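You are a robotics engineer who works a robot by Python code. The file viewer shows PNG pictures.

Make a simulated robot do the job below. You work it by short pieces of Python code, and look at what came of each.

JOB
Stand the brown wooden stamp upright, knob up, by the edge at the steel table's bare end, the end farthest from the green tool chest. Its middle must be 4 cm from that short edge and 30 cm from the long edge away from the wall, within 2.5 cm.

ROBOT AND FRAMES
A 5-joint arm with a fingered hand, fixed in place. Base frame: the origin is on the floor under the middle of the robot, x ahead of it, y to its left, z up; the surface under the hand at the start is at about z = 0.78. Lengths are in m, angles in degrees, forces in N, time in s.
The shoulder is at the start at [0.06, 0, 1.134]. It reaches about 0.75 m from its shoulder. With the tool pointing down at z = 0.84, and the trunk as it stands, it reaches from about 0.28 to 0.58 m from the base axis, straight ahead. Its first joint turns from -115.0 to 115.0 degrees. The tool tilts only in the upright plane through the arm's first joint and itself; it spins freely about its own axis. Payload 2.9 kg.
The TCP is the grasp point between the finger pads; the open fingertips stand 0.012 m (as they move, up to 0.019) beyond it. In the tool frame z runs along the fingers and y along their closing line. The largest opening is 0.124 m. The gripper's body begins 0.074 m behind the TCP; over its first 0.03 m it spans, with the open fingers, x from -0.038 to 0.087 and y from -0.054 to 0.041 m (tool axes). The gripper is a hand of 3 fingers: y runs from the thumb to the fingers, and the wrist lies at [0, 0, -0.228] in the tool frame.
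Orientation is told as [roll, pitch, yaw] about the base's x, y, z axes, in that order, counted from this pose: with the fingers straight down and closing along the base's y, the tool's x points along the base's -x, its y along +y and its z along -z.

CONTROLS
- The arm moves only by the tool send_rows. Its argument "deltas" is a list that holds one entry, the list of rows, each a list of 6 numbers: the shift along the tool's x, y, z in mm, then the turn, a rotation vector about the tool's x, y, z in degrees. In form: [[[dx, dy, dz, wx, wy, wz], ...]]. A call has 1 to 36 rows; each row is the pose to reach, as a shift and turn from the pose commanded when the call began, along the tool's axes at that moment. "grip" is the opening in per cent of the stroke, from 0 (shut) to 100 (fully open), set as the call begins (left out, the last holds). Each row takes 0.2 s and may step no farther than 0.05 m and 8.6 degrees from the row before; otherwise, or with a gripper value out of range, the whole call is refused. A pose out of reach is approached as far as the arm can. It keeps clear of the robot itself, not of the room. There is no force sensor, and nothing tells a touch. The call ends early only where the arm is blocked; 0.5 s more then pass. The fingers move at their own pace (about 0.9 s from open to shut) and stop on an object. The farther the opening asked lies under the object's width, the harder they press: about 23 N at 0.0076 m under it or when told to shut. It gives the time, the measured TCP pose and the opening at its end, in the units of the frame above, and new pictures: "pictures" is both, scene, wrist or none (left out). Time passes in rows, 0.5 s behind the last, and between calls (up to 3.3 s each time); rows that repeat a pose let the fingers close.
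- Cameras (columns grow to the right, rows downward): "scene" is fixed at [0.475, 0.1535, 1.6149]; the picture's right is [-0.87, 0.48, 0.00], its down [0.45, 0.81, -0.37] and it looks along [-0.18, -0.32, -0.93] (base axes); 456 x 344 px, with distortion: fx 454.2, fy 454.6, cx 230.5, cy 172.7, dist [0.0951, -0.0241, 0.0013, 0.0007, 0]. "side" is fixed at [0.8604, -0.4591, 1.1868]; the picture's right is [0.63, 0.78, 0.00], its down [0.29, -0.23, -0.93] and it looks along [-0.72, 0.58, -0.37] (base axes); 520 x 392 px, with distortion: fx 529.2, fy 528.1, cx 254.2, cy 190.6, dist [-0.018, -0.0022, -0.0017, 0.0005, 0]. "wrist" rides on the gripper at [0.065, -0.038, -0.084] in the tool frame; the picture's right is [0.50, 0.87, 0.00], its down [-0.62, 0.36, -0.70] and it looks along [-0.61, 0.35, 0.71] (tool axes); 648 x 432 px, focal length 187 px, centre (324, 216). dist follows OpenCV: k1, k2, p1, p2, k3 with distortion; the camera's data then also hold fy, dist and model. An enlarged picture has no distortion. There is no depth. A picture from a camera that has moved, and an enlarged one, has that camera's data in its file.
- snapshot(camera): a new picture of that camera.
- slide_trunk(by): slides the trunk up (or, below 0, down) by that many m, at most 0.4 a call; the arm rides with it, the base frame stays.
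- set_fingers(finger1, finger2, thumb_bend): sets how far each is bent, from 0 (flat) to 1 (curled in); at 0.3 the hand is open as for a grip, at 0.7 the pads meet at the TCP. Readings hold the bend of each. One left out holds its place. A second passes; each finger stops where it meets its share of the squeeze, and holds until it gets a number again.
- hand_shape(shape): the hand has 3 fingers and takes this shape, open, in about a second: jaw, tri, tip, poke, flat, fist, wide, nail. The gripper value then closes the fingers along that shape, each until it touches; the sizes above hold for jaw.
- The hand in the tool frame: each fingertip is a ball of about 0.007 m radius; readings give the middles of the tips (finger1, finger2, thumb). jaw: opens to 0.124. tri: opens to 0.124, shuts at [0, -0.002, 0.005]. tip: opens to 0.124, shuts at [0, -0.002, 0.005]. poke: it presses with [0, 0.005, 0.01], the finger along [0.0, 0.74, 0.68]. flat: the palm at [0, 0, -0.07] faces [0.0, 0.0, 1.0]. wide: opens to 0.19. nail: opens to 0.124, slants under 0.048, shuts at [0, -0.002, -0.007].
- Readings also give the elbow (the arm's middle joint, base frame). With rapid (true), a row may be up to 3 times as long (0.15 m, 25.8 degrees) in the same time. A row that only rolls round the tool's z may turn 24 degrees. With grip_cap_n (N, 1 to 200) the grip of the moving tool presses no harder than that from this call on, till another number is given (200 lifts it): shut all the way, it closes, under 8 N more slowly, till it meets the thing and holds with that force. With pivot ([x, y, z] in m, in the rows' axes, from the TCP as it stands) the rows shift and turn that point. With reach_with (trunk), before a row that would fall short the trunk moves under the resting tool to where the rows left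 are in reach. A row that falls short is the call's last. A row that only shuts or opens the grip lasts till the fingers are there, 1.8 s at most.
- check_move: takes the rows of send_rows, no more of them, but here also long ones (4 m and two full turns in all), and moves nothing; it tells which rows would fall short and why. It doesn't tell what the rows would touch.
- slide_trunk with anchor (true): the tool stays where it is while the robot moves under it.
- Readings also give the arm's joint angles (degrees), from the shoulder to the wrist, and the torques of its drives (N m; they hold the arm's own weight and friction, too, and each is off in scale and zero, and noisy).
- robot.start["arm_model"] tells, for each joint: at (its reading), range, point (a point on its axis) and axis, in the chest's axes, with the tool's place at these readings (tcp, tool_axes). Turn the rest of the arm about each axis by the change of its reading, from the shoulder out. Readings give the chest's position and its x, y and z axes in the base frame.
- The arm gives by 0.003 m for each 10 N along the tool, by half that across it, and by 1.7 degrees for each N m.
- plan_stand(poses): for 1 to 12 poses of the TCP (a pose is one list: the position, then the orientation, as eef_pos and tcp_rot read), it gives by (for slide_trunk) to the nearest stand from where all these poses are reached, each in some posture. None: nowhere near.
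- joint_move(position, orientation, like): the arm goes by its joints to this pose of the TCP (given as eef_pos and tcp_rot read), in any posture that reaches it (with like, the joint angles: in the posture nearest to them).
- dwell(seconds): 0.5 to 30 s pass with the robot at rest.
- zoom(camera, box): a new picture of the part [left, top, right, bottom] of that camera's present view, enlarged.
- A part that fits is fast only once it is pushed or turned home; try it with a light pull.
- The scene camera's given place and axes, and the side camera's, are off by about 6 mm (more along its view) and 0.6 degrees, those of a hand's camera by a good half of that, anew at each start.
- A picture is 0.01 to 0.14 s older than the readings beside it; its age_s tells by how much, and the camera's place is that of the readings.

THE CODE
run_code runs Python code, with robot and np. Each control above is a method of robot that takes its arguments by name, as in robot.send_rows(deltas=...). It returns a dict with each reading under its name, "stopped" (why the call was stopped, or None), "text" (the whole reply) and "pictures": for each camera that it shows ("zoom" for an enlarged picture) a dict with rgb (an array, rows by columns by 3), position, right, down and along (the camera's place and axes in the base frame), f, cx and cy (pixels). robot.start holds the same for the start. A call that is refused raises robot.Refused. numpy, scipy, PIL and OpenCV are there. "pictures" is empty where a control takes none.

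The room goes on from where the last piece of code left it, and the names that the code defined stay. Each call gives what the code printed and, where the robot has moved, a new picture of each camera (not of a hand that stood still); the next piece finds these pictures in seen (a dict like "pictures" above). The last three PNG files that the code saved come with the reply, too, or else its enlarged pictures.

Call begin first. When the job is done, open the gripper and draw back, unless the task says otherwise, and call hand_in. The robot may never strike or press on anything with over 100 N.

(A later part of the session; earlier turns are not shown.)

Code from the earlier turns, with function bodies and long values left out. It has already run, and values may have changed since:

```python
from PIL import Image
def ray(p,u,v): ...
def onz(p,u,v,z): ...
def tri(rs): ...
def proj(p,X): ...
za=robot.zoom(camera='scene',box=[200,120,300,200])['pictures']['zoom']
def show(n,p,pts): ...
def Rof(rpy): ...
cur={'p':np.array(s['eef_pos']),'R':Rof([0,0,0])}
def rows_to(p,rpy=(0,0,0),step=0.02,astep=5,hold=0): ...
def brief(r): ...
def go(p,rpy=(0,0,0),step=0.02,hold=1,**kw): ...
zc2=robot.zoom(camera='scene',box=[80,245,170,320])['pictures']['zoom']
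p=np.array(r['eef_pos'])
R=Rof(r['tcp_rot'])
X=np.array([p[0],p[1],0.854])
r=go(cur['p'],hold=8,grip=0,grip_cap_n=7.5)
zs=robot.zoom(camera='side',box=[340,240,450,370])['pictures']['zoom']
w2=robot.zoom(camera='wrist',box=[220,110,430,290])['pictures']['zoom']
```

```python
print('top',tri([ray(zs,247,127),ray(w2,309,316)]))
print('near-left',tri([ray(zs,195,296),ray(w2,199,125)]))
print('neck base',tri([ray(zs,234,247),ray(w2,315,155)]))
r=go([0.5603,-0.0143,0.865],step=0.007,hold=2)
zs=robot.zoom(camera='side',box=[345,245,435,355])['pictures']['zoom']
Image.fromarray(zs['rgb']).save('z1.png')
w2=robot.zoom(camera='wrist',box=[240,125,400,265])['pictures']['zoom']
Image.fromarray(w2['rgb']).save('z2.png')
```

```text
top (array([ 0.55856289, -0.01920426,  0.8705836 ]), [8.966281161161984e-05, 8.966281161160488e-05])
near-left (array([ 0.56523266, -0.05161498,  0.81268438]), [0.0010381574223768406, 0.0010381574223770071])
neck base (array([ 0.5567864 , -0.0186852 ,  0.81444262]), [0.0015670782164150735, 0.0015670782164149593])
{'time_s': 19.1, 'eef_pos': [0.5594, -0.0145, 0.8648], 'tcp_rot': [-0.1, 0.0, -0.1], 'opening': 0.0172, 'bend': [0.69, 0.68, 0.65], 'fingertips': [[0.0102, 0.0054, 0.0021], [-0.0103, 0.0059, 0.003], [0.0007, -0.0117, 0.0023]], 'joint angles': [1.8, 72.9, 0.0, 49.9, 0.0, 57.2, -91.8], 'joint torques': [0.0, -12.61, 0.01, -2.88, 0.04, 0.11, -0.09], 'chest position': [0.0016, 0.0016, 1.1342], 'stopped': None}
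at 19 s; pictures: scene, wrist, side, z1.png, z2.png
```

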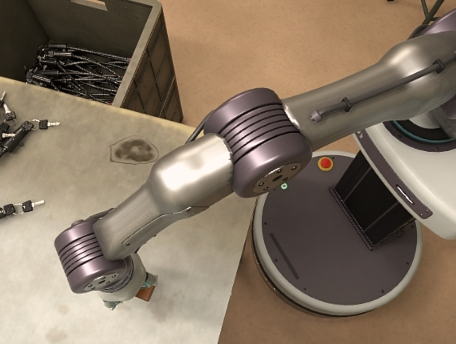

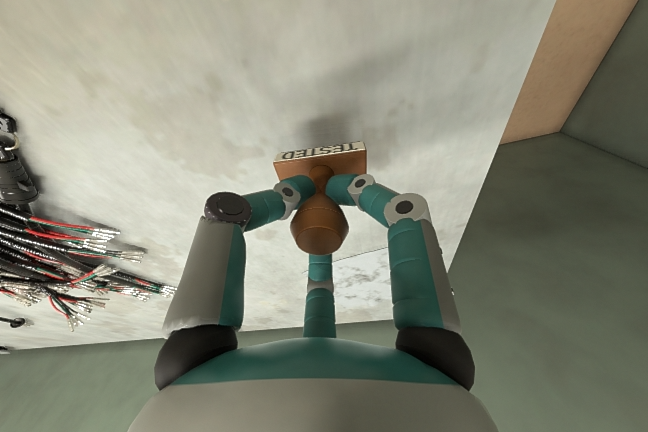

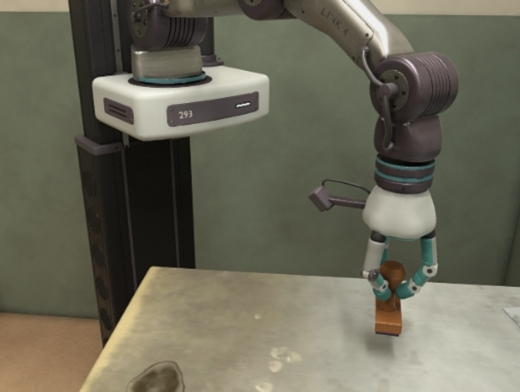

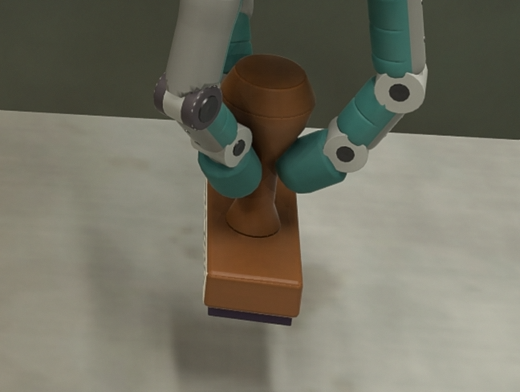

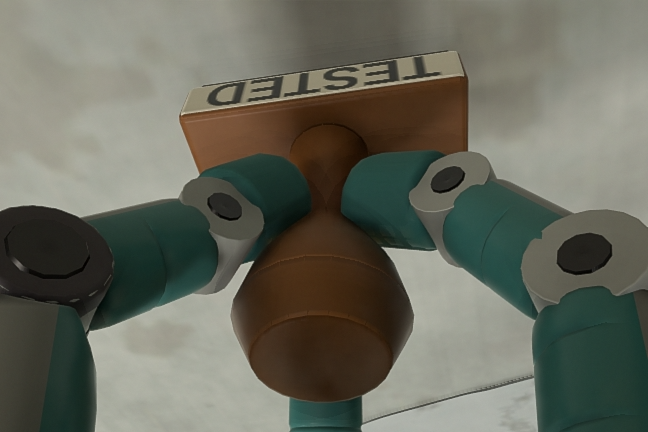

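```python
a=tri([ray(zs,206,273),ray(w2,180,115)])[0]
b=onz(w2,467,77,a[2]); d=b-a; print(a,b,np.linalg.norm(d),np.degrees(np.arctan2(d[1],d[0])))
r=go([0.457,0.042,0.865],rpy=(0,0,6),step=0.01,hold=2)
r=go([0.457,0.042,0.84],rpy=(0,0,6),step=0.007,hold=2)
zs=robot.zoom(camera='side',box=[310,220,430,330])['pictures']['zoom']
Image.fromarray(zs['rgb']).save('z1.png')
w2=robot.zoom(camera='wrist',box=[240,100,450,265])['pictures']['zoom']
Image.fromarray(w2['rgb']).save('z2.png')
zc2=robot.zoom(camera='scene',box=[150,245,260,330])['pictures']['zoom']
Image.fromarray(zc2['rgb']).save('z0.png')
```

```text
[ 0.56408293 -0.05063148  0.83407057] [ 0.5254787  -0.00323002  0.83407057] 0.06113251822315999 129.15972212596125
{'time_s': 22.4, 'eef_pos': [0.4567, 0.0412, 0.8647], 'tcp_rot': [0.0, 0.0, 5.9], 'opening': 0.0158, 'bend': [0.68, 0.68, 0.66], 'fingertips': [[0.0094, 0.0053, 0.0036], [-0.0103, 0.0059, 0.003], [-0.0004, -0.0106, 0.0021]], 'joint angles': [-5.8, 54.9, 0.0, 96.0, 0.0, 29.1, -90.1], 'joint torques': [0.23, -10.5, 0.31, -2.09, 0.01, 0.17, -0.07], 'chest position': [0.0012, 0.0019, 1.1342], 'stopped': None}
{'time_s': 24.1, 'eef_pos': [0.4566, 0.0417, 0.8399], 'tcp_rot': [0.0, 0.0, 5.9], 'opening': 0.0157, 'bend': [0.68, 0.68, 0.66], 'fingertips': [[0.0094, 0.0053, 0.0036], [-0.0103, 0.0059, 0.003], [-0.0004, -0.0106, 0.0021]], 'joint angles': [-5.7, 59.0, 0.0, 94.9, 0.0, 26.2, -90.1], 'joint torques': [0.16, -11.04, 0.15, -1.94, 0.05, 0.13, -0.06], 'chest position': [0.0012, 0.0019, 1.1342], 'stopped': None}
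at 24 s; pictures: scene, wrist, side, z1.png, z2.png, z0.png
```

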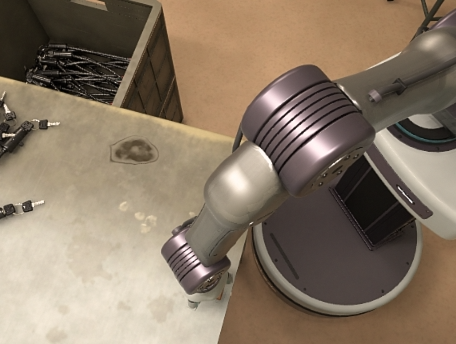

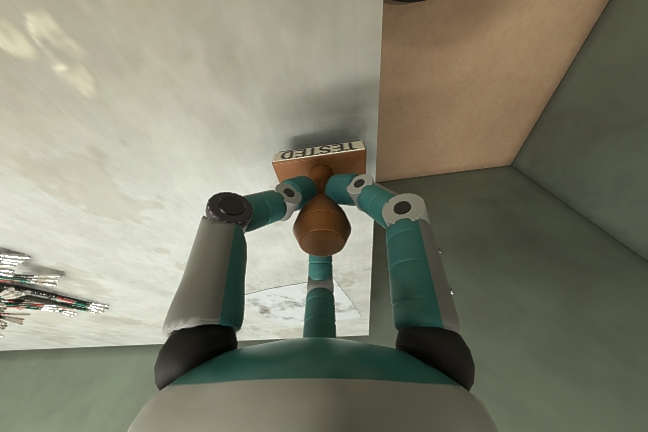

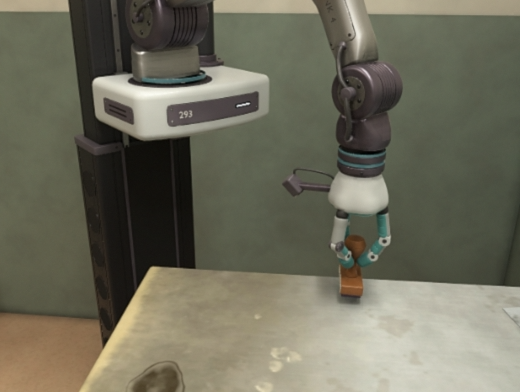

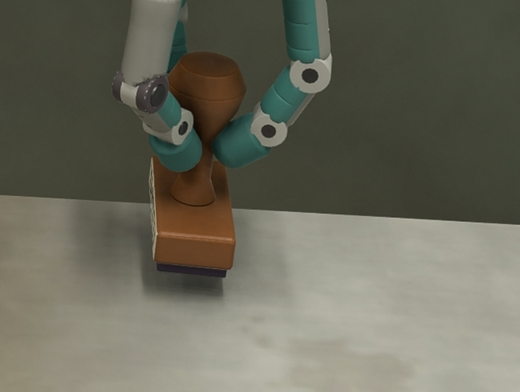

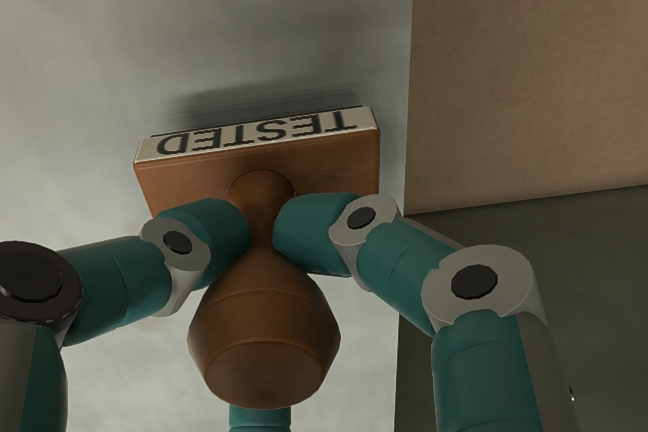

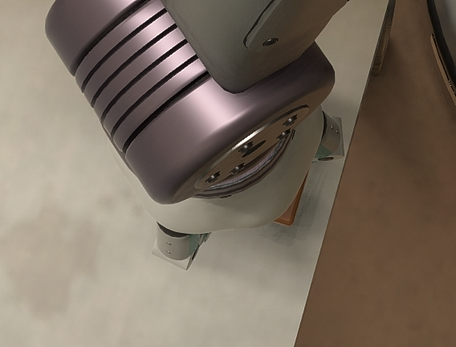

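```python
top=tri([ray(zs,208,67),ray(w2,264,374)]);print('top',top)
nl=tri([ray(zs,156,233),ray(w2,133,166)]);print('nl',nl)
nb=tri([ray(zs,193,192),ray(w2,262,198)]);print('nb',nb)
fl=onz(w2,379,130,nl[0][2]);print('fl',fl,np.linalg.norm(fl-nl[0]))
nr=onz(zs,235,240,nl[0][2]);print('nr',nr,np.linalg.norm(nr-nl[0]))
mid=(fl+nr)/2;print('mid',mid)
for z in (0.778,0.78):
    e0=onz(w2,412.5,0,z);e1=onz(w2,404.5,212,z);e2=onz(w2,394,430,z)
    u=(e2-e0)/np.linalg.norm(e2-e0);v=np.array([u[1],-u[0],0])
    print(z,e0,e1,e2,np.degrees(np.arctan2(u[1],u[0])),'dist short',(mid-e1)@v,'dist long',(mid-np.array([0.215,-0.143,z]))@u)
```

```text
top (array([0.45586063, 0.03958565, 0.86551899]), [9.831996337398634e-05, 9.831996337410716e-05])
nl (array([0.46496889, 0.00523529, 0.81072371]), [0.0004501564713540089, 0.00045015647135410175])
nb (array([0.45392821, 0.03748137, 0.81065046]), [0.0010678903373039547, 0.0010678903373040516])
fl [0.42156861 0.04814268 0.81072371] 0.06102973795542033
nr [0.48665574 0.02499945 0.81072371] 0.02934180688640566
mid [0.45411218 0.03657107 0.81072371]
0.778 [0.39939151 0.04533571 0.778     ] [0.44545894 0.09170303 0.778     ] [0.54811698 0.19326636 0.778     ] 44.846491826408254 dist short 0.04519084110318451 dist long 0.2961654990393533
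0.78 [0.39932943 0.0446621  0.78      ] [0.44476013 0.09038855 0.78      ] [0.54599926 0.1905481  0.78      ] 44.84649182640826 dist short 0.04475168046173987 dist long 0.2961654990393533
at 24 s; pictures: none, as the robot has not moved
```

```python
r=go([0.4565,0.0452,0.833],rpy=(0,0,6),step=0.003,hold=1)
r=go([0.4565,0.0452,0.8262],rpy=(0,0,6),step=0.0012,hold=2)
zs=robot.zoom(camera='side',box=[310,220,430,330])['pictures']['zoom']
Image.fromarray(zs['rgb']).save('z1.png')
w2=robot.zoom(camera='wrist',box=[240,100,450,265])['pictures']['zoom']
Image.fromarray(w2['rgb']).save('z2.png')
```

```text
{'time_s': 25.4, 'eef_pos': [0.4561, 0.0448, 0.8339], 'tcp_rot': [0.0, 0.0, 5.9], 'opening': 0.016, 'bend': [0.68, 0.68, 0.66], 'fingertips': [[0.0094, 0.0053, 0.0036], [-0.0103, 0.0059, 0.003], [-0.0004, -0.0106, 0.0021]], 'joint angles': [-6.2, 60.0, 0.0, 94.5, 0.0, 25.5, -89.7], 'joint torques': [-0.03, -11.08, 0.07, -1.77, 0.02, 0.16, -0.06], 'chest position': [0.0012, 0.0019, 1.1342], 'stopped': None}
{'time_s': 27.5, 'eef_pos': [0.4559, 0.0438, 0.825], 'tcp_rot': [0.0, 0.0, 5.9], 'opening': 0.0166, 'bend': [0.68, 0.68, 0.66], 'fingertips': [[0.0094, 0.0053, 0.0036], [-0.0103, 0.0059, 0.003], [-0.0004, -0.0106, 0.0021]], 'joint angles': [-6.3, 61.2, 0.0, 94.0, 0.0, 24.9, -89.6], 'joint torques': [0.1, -11.23, -0.03, -1.81, 0.01, 0.14, -0.05], 'chest position': [0.0012, 0.0019, 1.1342], 'stopped': None}
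at 28 s; pictures: scene, wrist, side, z1.png, z2.png
```

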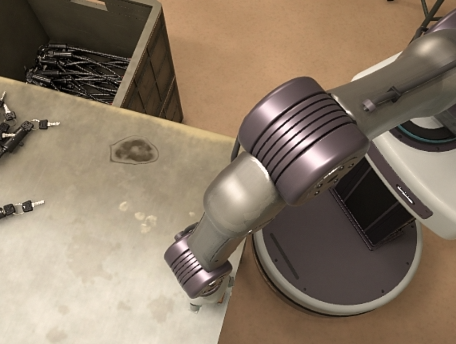

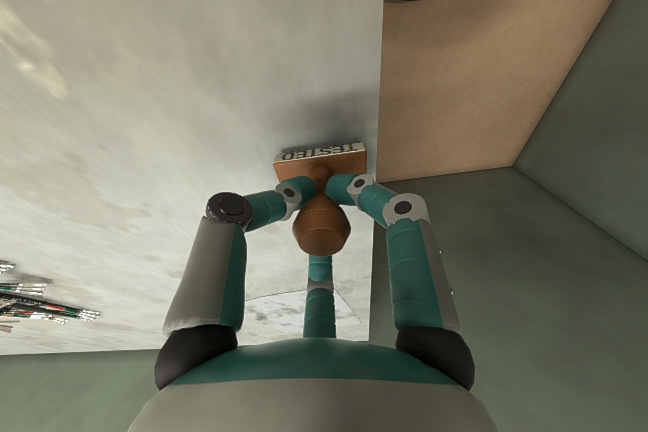

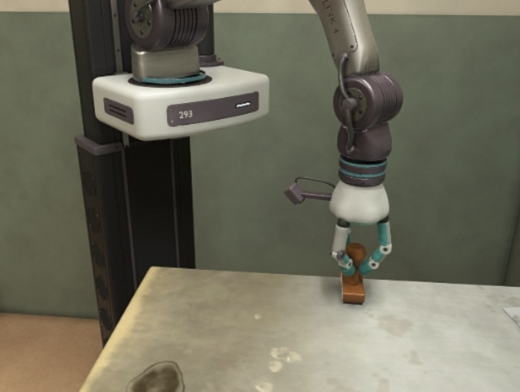

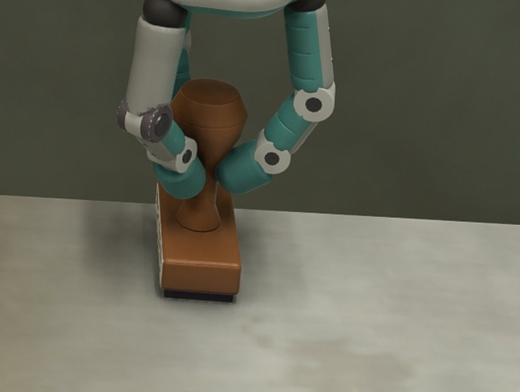

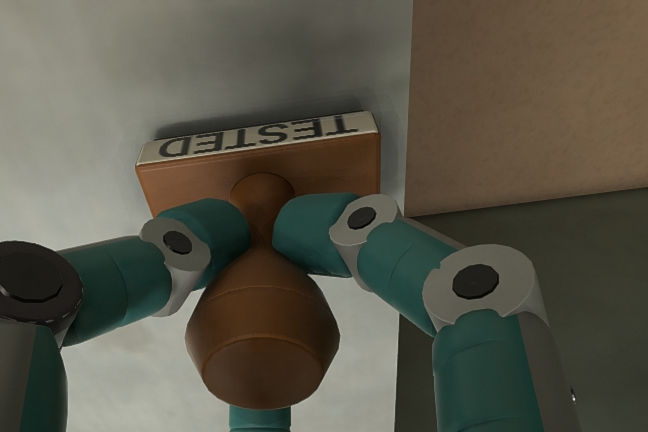

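```python
print('top',tri([ray(zs,210,93),ray(w2,261,371)]),'nl',tri([ray(zs,164,260),ray(w2,135,168)]))
r=go(cur['p'],rpy=(0,0,6),hold=3,grip=20)
r=go(cur['p'],rpy=(0,0,6),hold=3,grip=35)
r=go(cur['p'],rpy=(0,0,6),hold=3,grip=60)
zs=robot.zoom(camera='side',box=[310,220,430,330])['pictures']['zoom']
Image.fromarray(zs['rgb']).save('z1.png')
w2=robot.zoom(camera='wrist',box=[220,100,450,275])['pictures']['zoom']
Image.fromarray(w2['rgb']).save('z2.png')
```

```text
top (array([0.45493732, 0.04289299, 0.85283076]), [0.0001530928576897301, 0.00015309285768941782]) nl (array([0.46520012, 0.01045233, 0.79690664]), [0.0005795990378085195, 0.0005795990378085094])
{'time_s': 29.1, 'eef_pos': [0.4558, 0.0438, 0.8252], 'tcp_rot': [0.0, 0.0, 5.9], 'opening': 0.0247, 'bend': [0.62, 0.62, 0.62], 'fingertips': [[0.0156, 0.0083, 0.0051], [-0.0157, 0.0092, 0.0048], [0.0005, -0.0185, 0.005]], 'joint angles': [-6.3, 61.2, 0.0, 94.0, 0.0, 24.9, -89.6], 'joint torques': [0.05, -10.83, 0.12, -1.73, 0.05, 0.13, -0.07], 'chest position': [0.0012, 0.0019, 1.1342], 'stopped': None}
{'time_s': 30.5, 'eef_pos': [0.4559, 0.0438, 0.8252], 'tcp_rot': [0.0, 0.0, 5.9], 'opening': 0.0438, 'bend': [0.56, 0.56, 0.56], 'fingertips': [[0.024, 0.0142, 0.0048], [-0.023, 0.0141, 0.0049], [-0.0009, -0.0287, 0.0046]], 'joint angles': [-6.3, 61.2, 0.0, 94.0, 0.0, 24.9, -89.6], 'joint torques': [-0.02, -10.83, 0.0, -1.86, 0.03, 0.14, -0.05], 'chest position': [0.0012, 0.0019, 1.1342], 'stopped': None}
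{'time_s': 31.9, 'eef_pos': [0.4559, 0.0438, 0.8252], 'tcp_rot': [0.0, 0.0, 5.9], 'opening': 0.0736, 'bend': [0.46, 0.46, 0.46], 'fingertips': [[0.038, 0.0221, 0.0041], [-0.0376, 0.0214, 0.0048], [-0.0012, -0.0436, 0.0057]], 'joint angles': [-6.3, 61.2, 0.0, 94.0, 0.0, 24.9, -89.6], 'joint torques': [0.17, -10.97, 0.1, -1.64, -0.01, 0.13, -0.06], 'chest position': [0.0012, 0.0019, 1.1342], 'stopped': None}
at 32 s; pictures: scene, wrist, side, z1.png, z2.png
```

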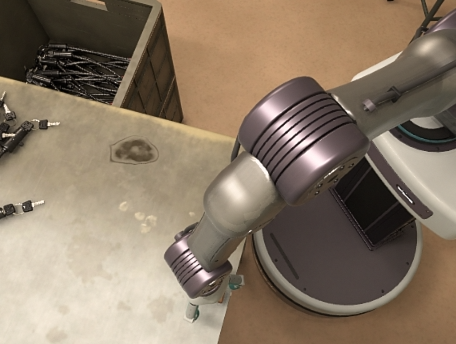

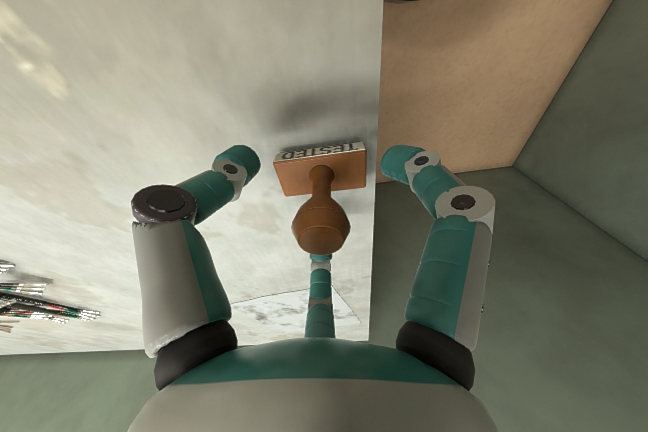

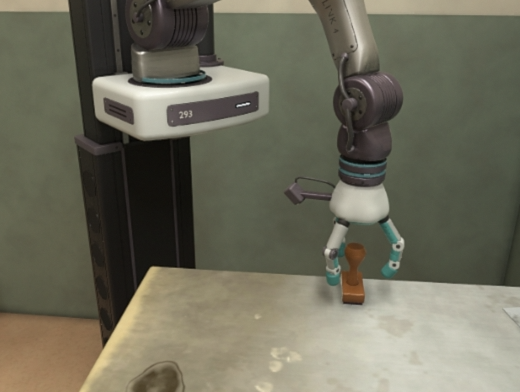

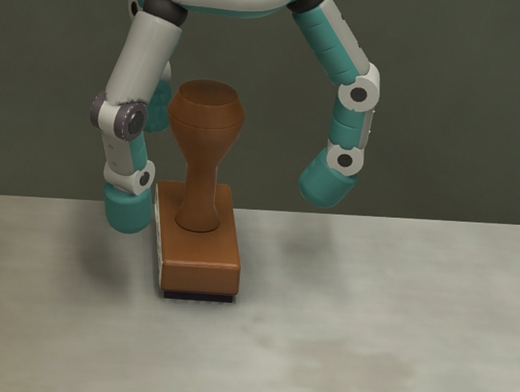

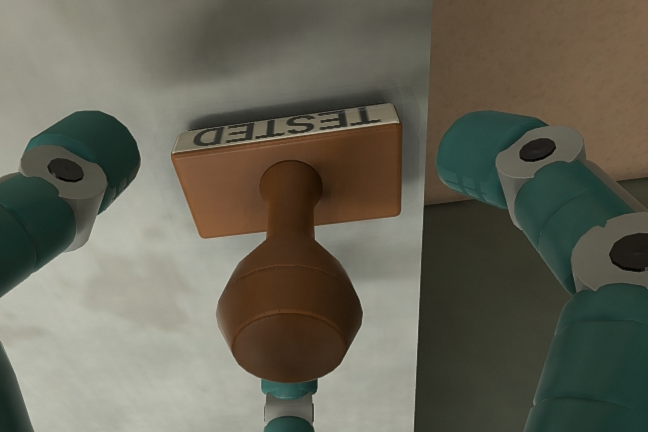

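```python
r=go([0.4565,0.0452,0.93],rpy=(0,0,6),step=0.012,hold=1)
r=go([0.4565,0.0452,1.0],rpy=(0,0,6),step=0.02,hold=2,grip=100,pictures='wrist')
wtop=r['pictures']['wrist']
Image.fromarray(wtop['rgb']).resize((1296,864),Image.LANCZOS).save('z2.png')
r=go([0.36,-0.22,1.01],rpy=(0,0,0),step=0.02,hold=2)
zc3=robot.zoom(camera='scene',box=[165,265,255,335])['pictures']['zoom']
Image.fromarray(zc3['rgb']).save('z0.png')
zs=robot.zoom(camera='side',box=[310,230,410,315])['pictures']['zoom']
Image.fromarray(zs['rgb']).save('z1.png')
```

```text
{'time_s': 34.1, 'eef_pos': [0.456, 0.0447, 0.9305], 'tcp_rot': [0.0, 0.0, 5.9], 'opening': 0.0738, 'bend': [0.46, 0.46, 0.46], 'fingertips': [[0.038, 0.0221, 0.0041], [-0.0376, 0.0214, 0.0048], [-0.0012, -0.0436, 0.0057]], 'joint angles': [-6.4, 45.5, 0.0, 96.6, 0.0, 38.0, -89.5], 'joint torques': [0.01, -9.6, 0.17, -2.64, 0.05, 0.2, -0.06], 'chest position': [0.002, 0.0018, 1.1333], 'stopped': None}
{'time_s': 35.4, 'eef_pos': [0.4557, 0.0447, 0.9989], 'tcp_rot': [0.0, 0.0, 5.9], 'opening': 0.1239, 'bend': [0.3, 0.3, 0.3], 'fingertips': [[0.0601, 0.0333, 0.0045], [-0.0604, 0.0334, 0.0056], [0.0001, -0.069, 0.0054]], 'joint angles': [-6.4, 36.9, 0.0, 93.1, 0.0, 50.0, -89.5], 'joint torques': [0.17, -9.08, 0.11, -2.99, 0.02, 0.18, -0.06], 'chest position': [0.002, 0.0018, 1.1333], 'stopped': None}
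{'time_s': 39.7, 'eef_pos': [0.3591, -0.2197, 1.0071], 'tcp_rot': [0.1, 0.0, 0.2], 'opening': 0.1239, 'bend': [0.3, 0.3, 0.3], 'fingertips': [[0.0601, 0.0333, 0.0045], [-0.0604, 0.0334, 0.0056], [0.0001, -0.069, 0.0054]], 'joint angles': [36.2, 31.7, 0.0, 101.2, 0.0, 47.1, -126.4], 'joint torques': [-0.1, -9.05, 0.09, -2.43, 0.02, 0.08, -0.04], 'chest position': [0.001, -0.0006, 1.1341], 'stopped': None}
at 40 s; pictures: scene, wrist, side, z2.png, z0.png, z1.png
```

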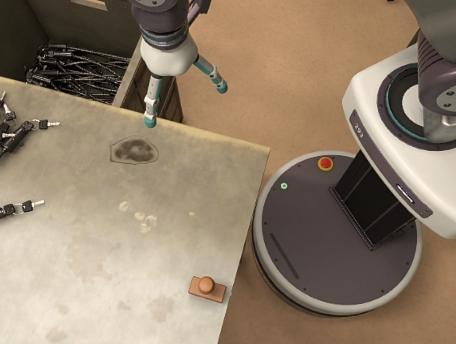

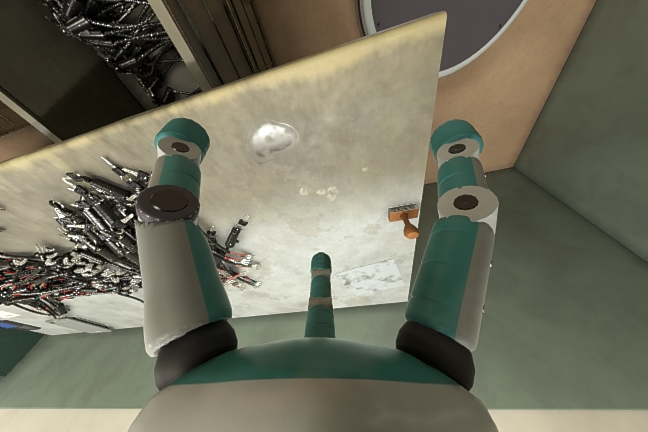

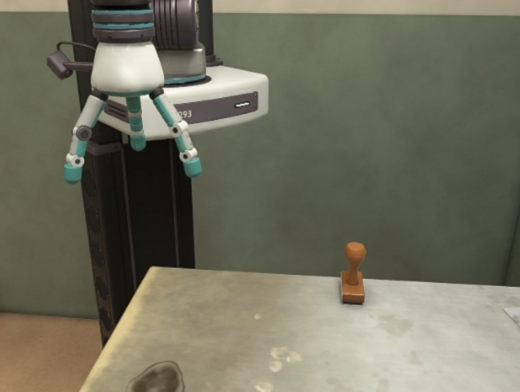

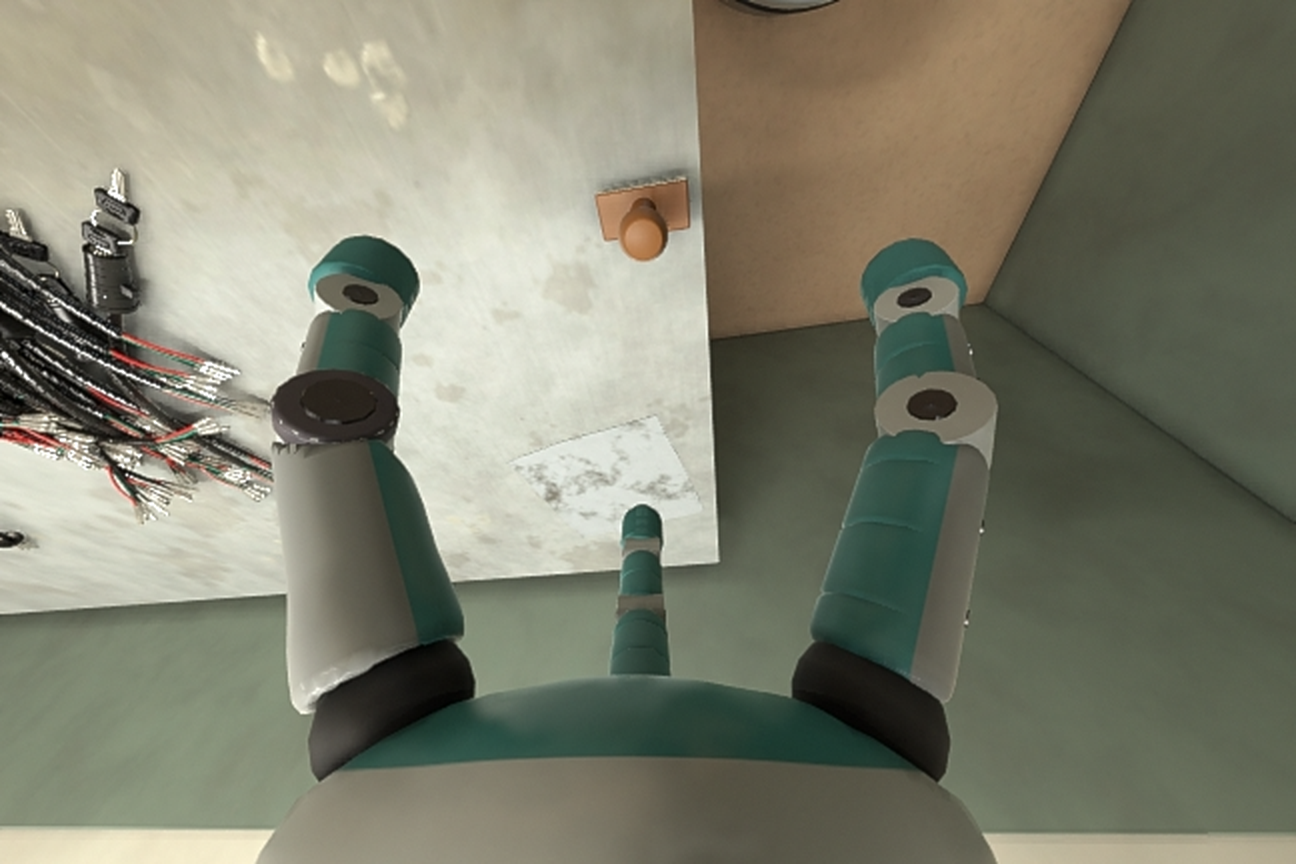

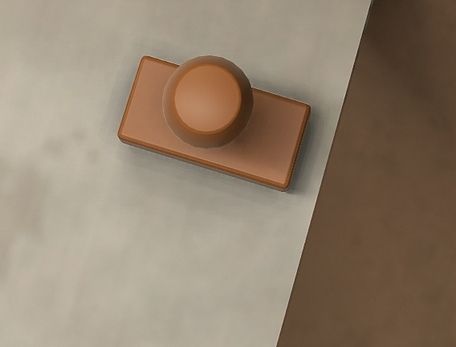

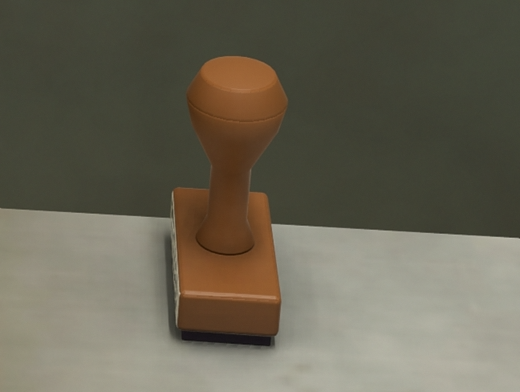

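```python
Q=np.array([onz(zc3,*q,0.798) for q in [(143,55),(117,138),(287,190),(312,105)]]);m=Q.mean(0)
e0=onz(zc3,371,0,0.78);e1=onz(zc3,277,346,0.78)
u=(e1-e0)/np.linalg.norm(e1-e0);v=np.array([u[1],-u[0],0])
l0=onz(za,318,117,0.777);l1=onz(za,0,35,0.777);vl=(l1-l0)/np.linalg.norm(l1-l0);ul=np.array([-vl[1],vl[0],0])
print('middle',m,'from short',(m-e0)@v,'from long',(m-l0)@ul)
print('top',tri([ray(zc3,208,98),ray(zs,238,74)]))
```

```text
middle [0.45967458 0.04241495 0.798     ] from short 0.040672192533119184 from long 0.3054770986809643
top (array([0.4575222 , 0.04129023, 0.85427896]), [0.00191406305229902, 0.0019140630522991044])
at 40 s; pictures: none, as the robot has not moved
```

Request:
hand_in()

```text
Handed in.
```

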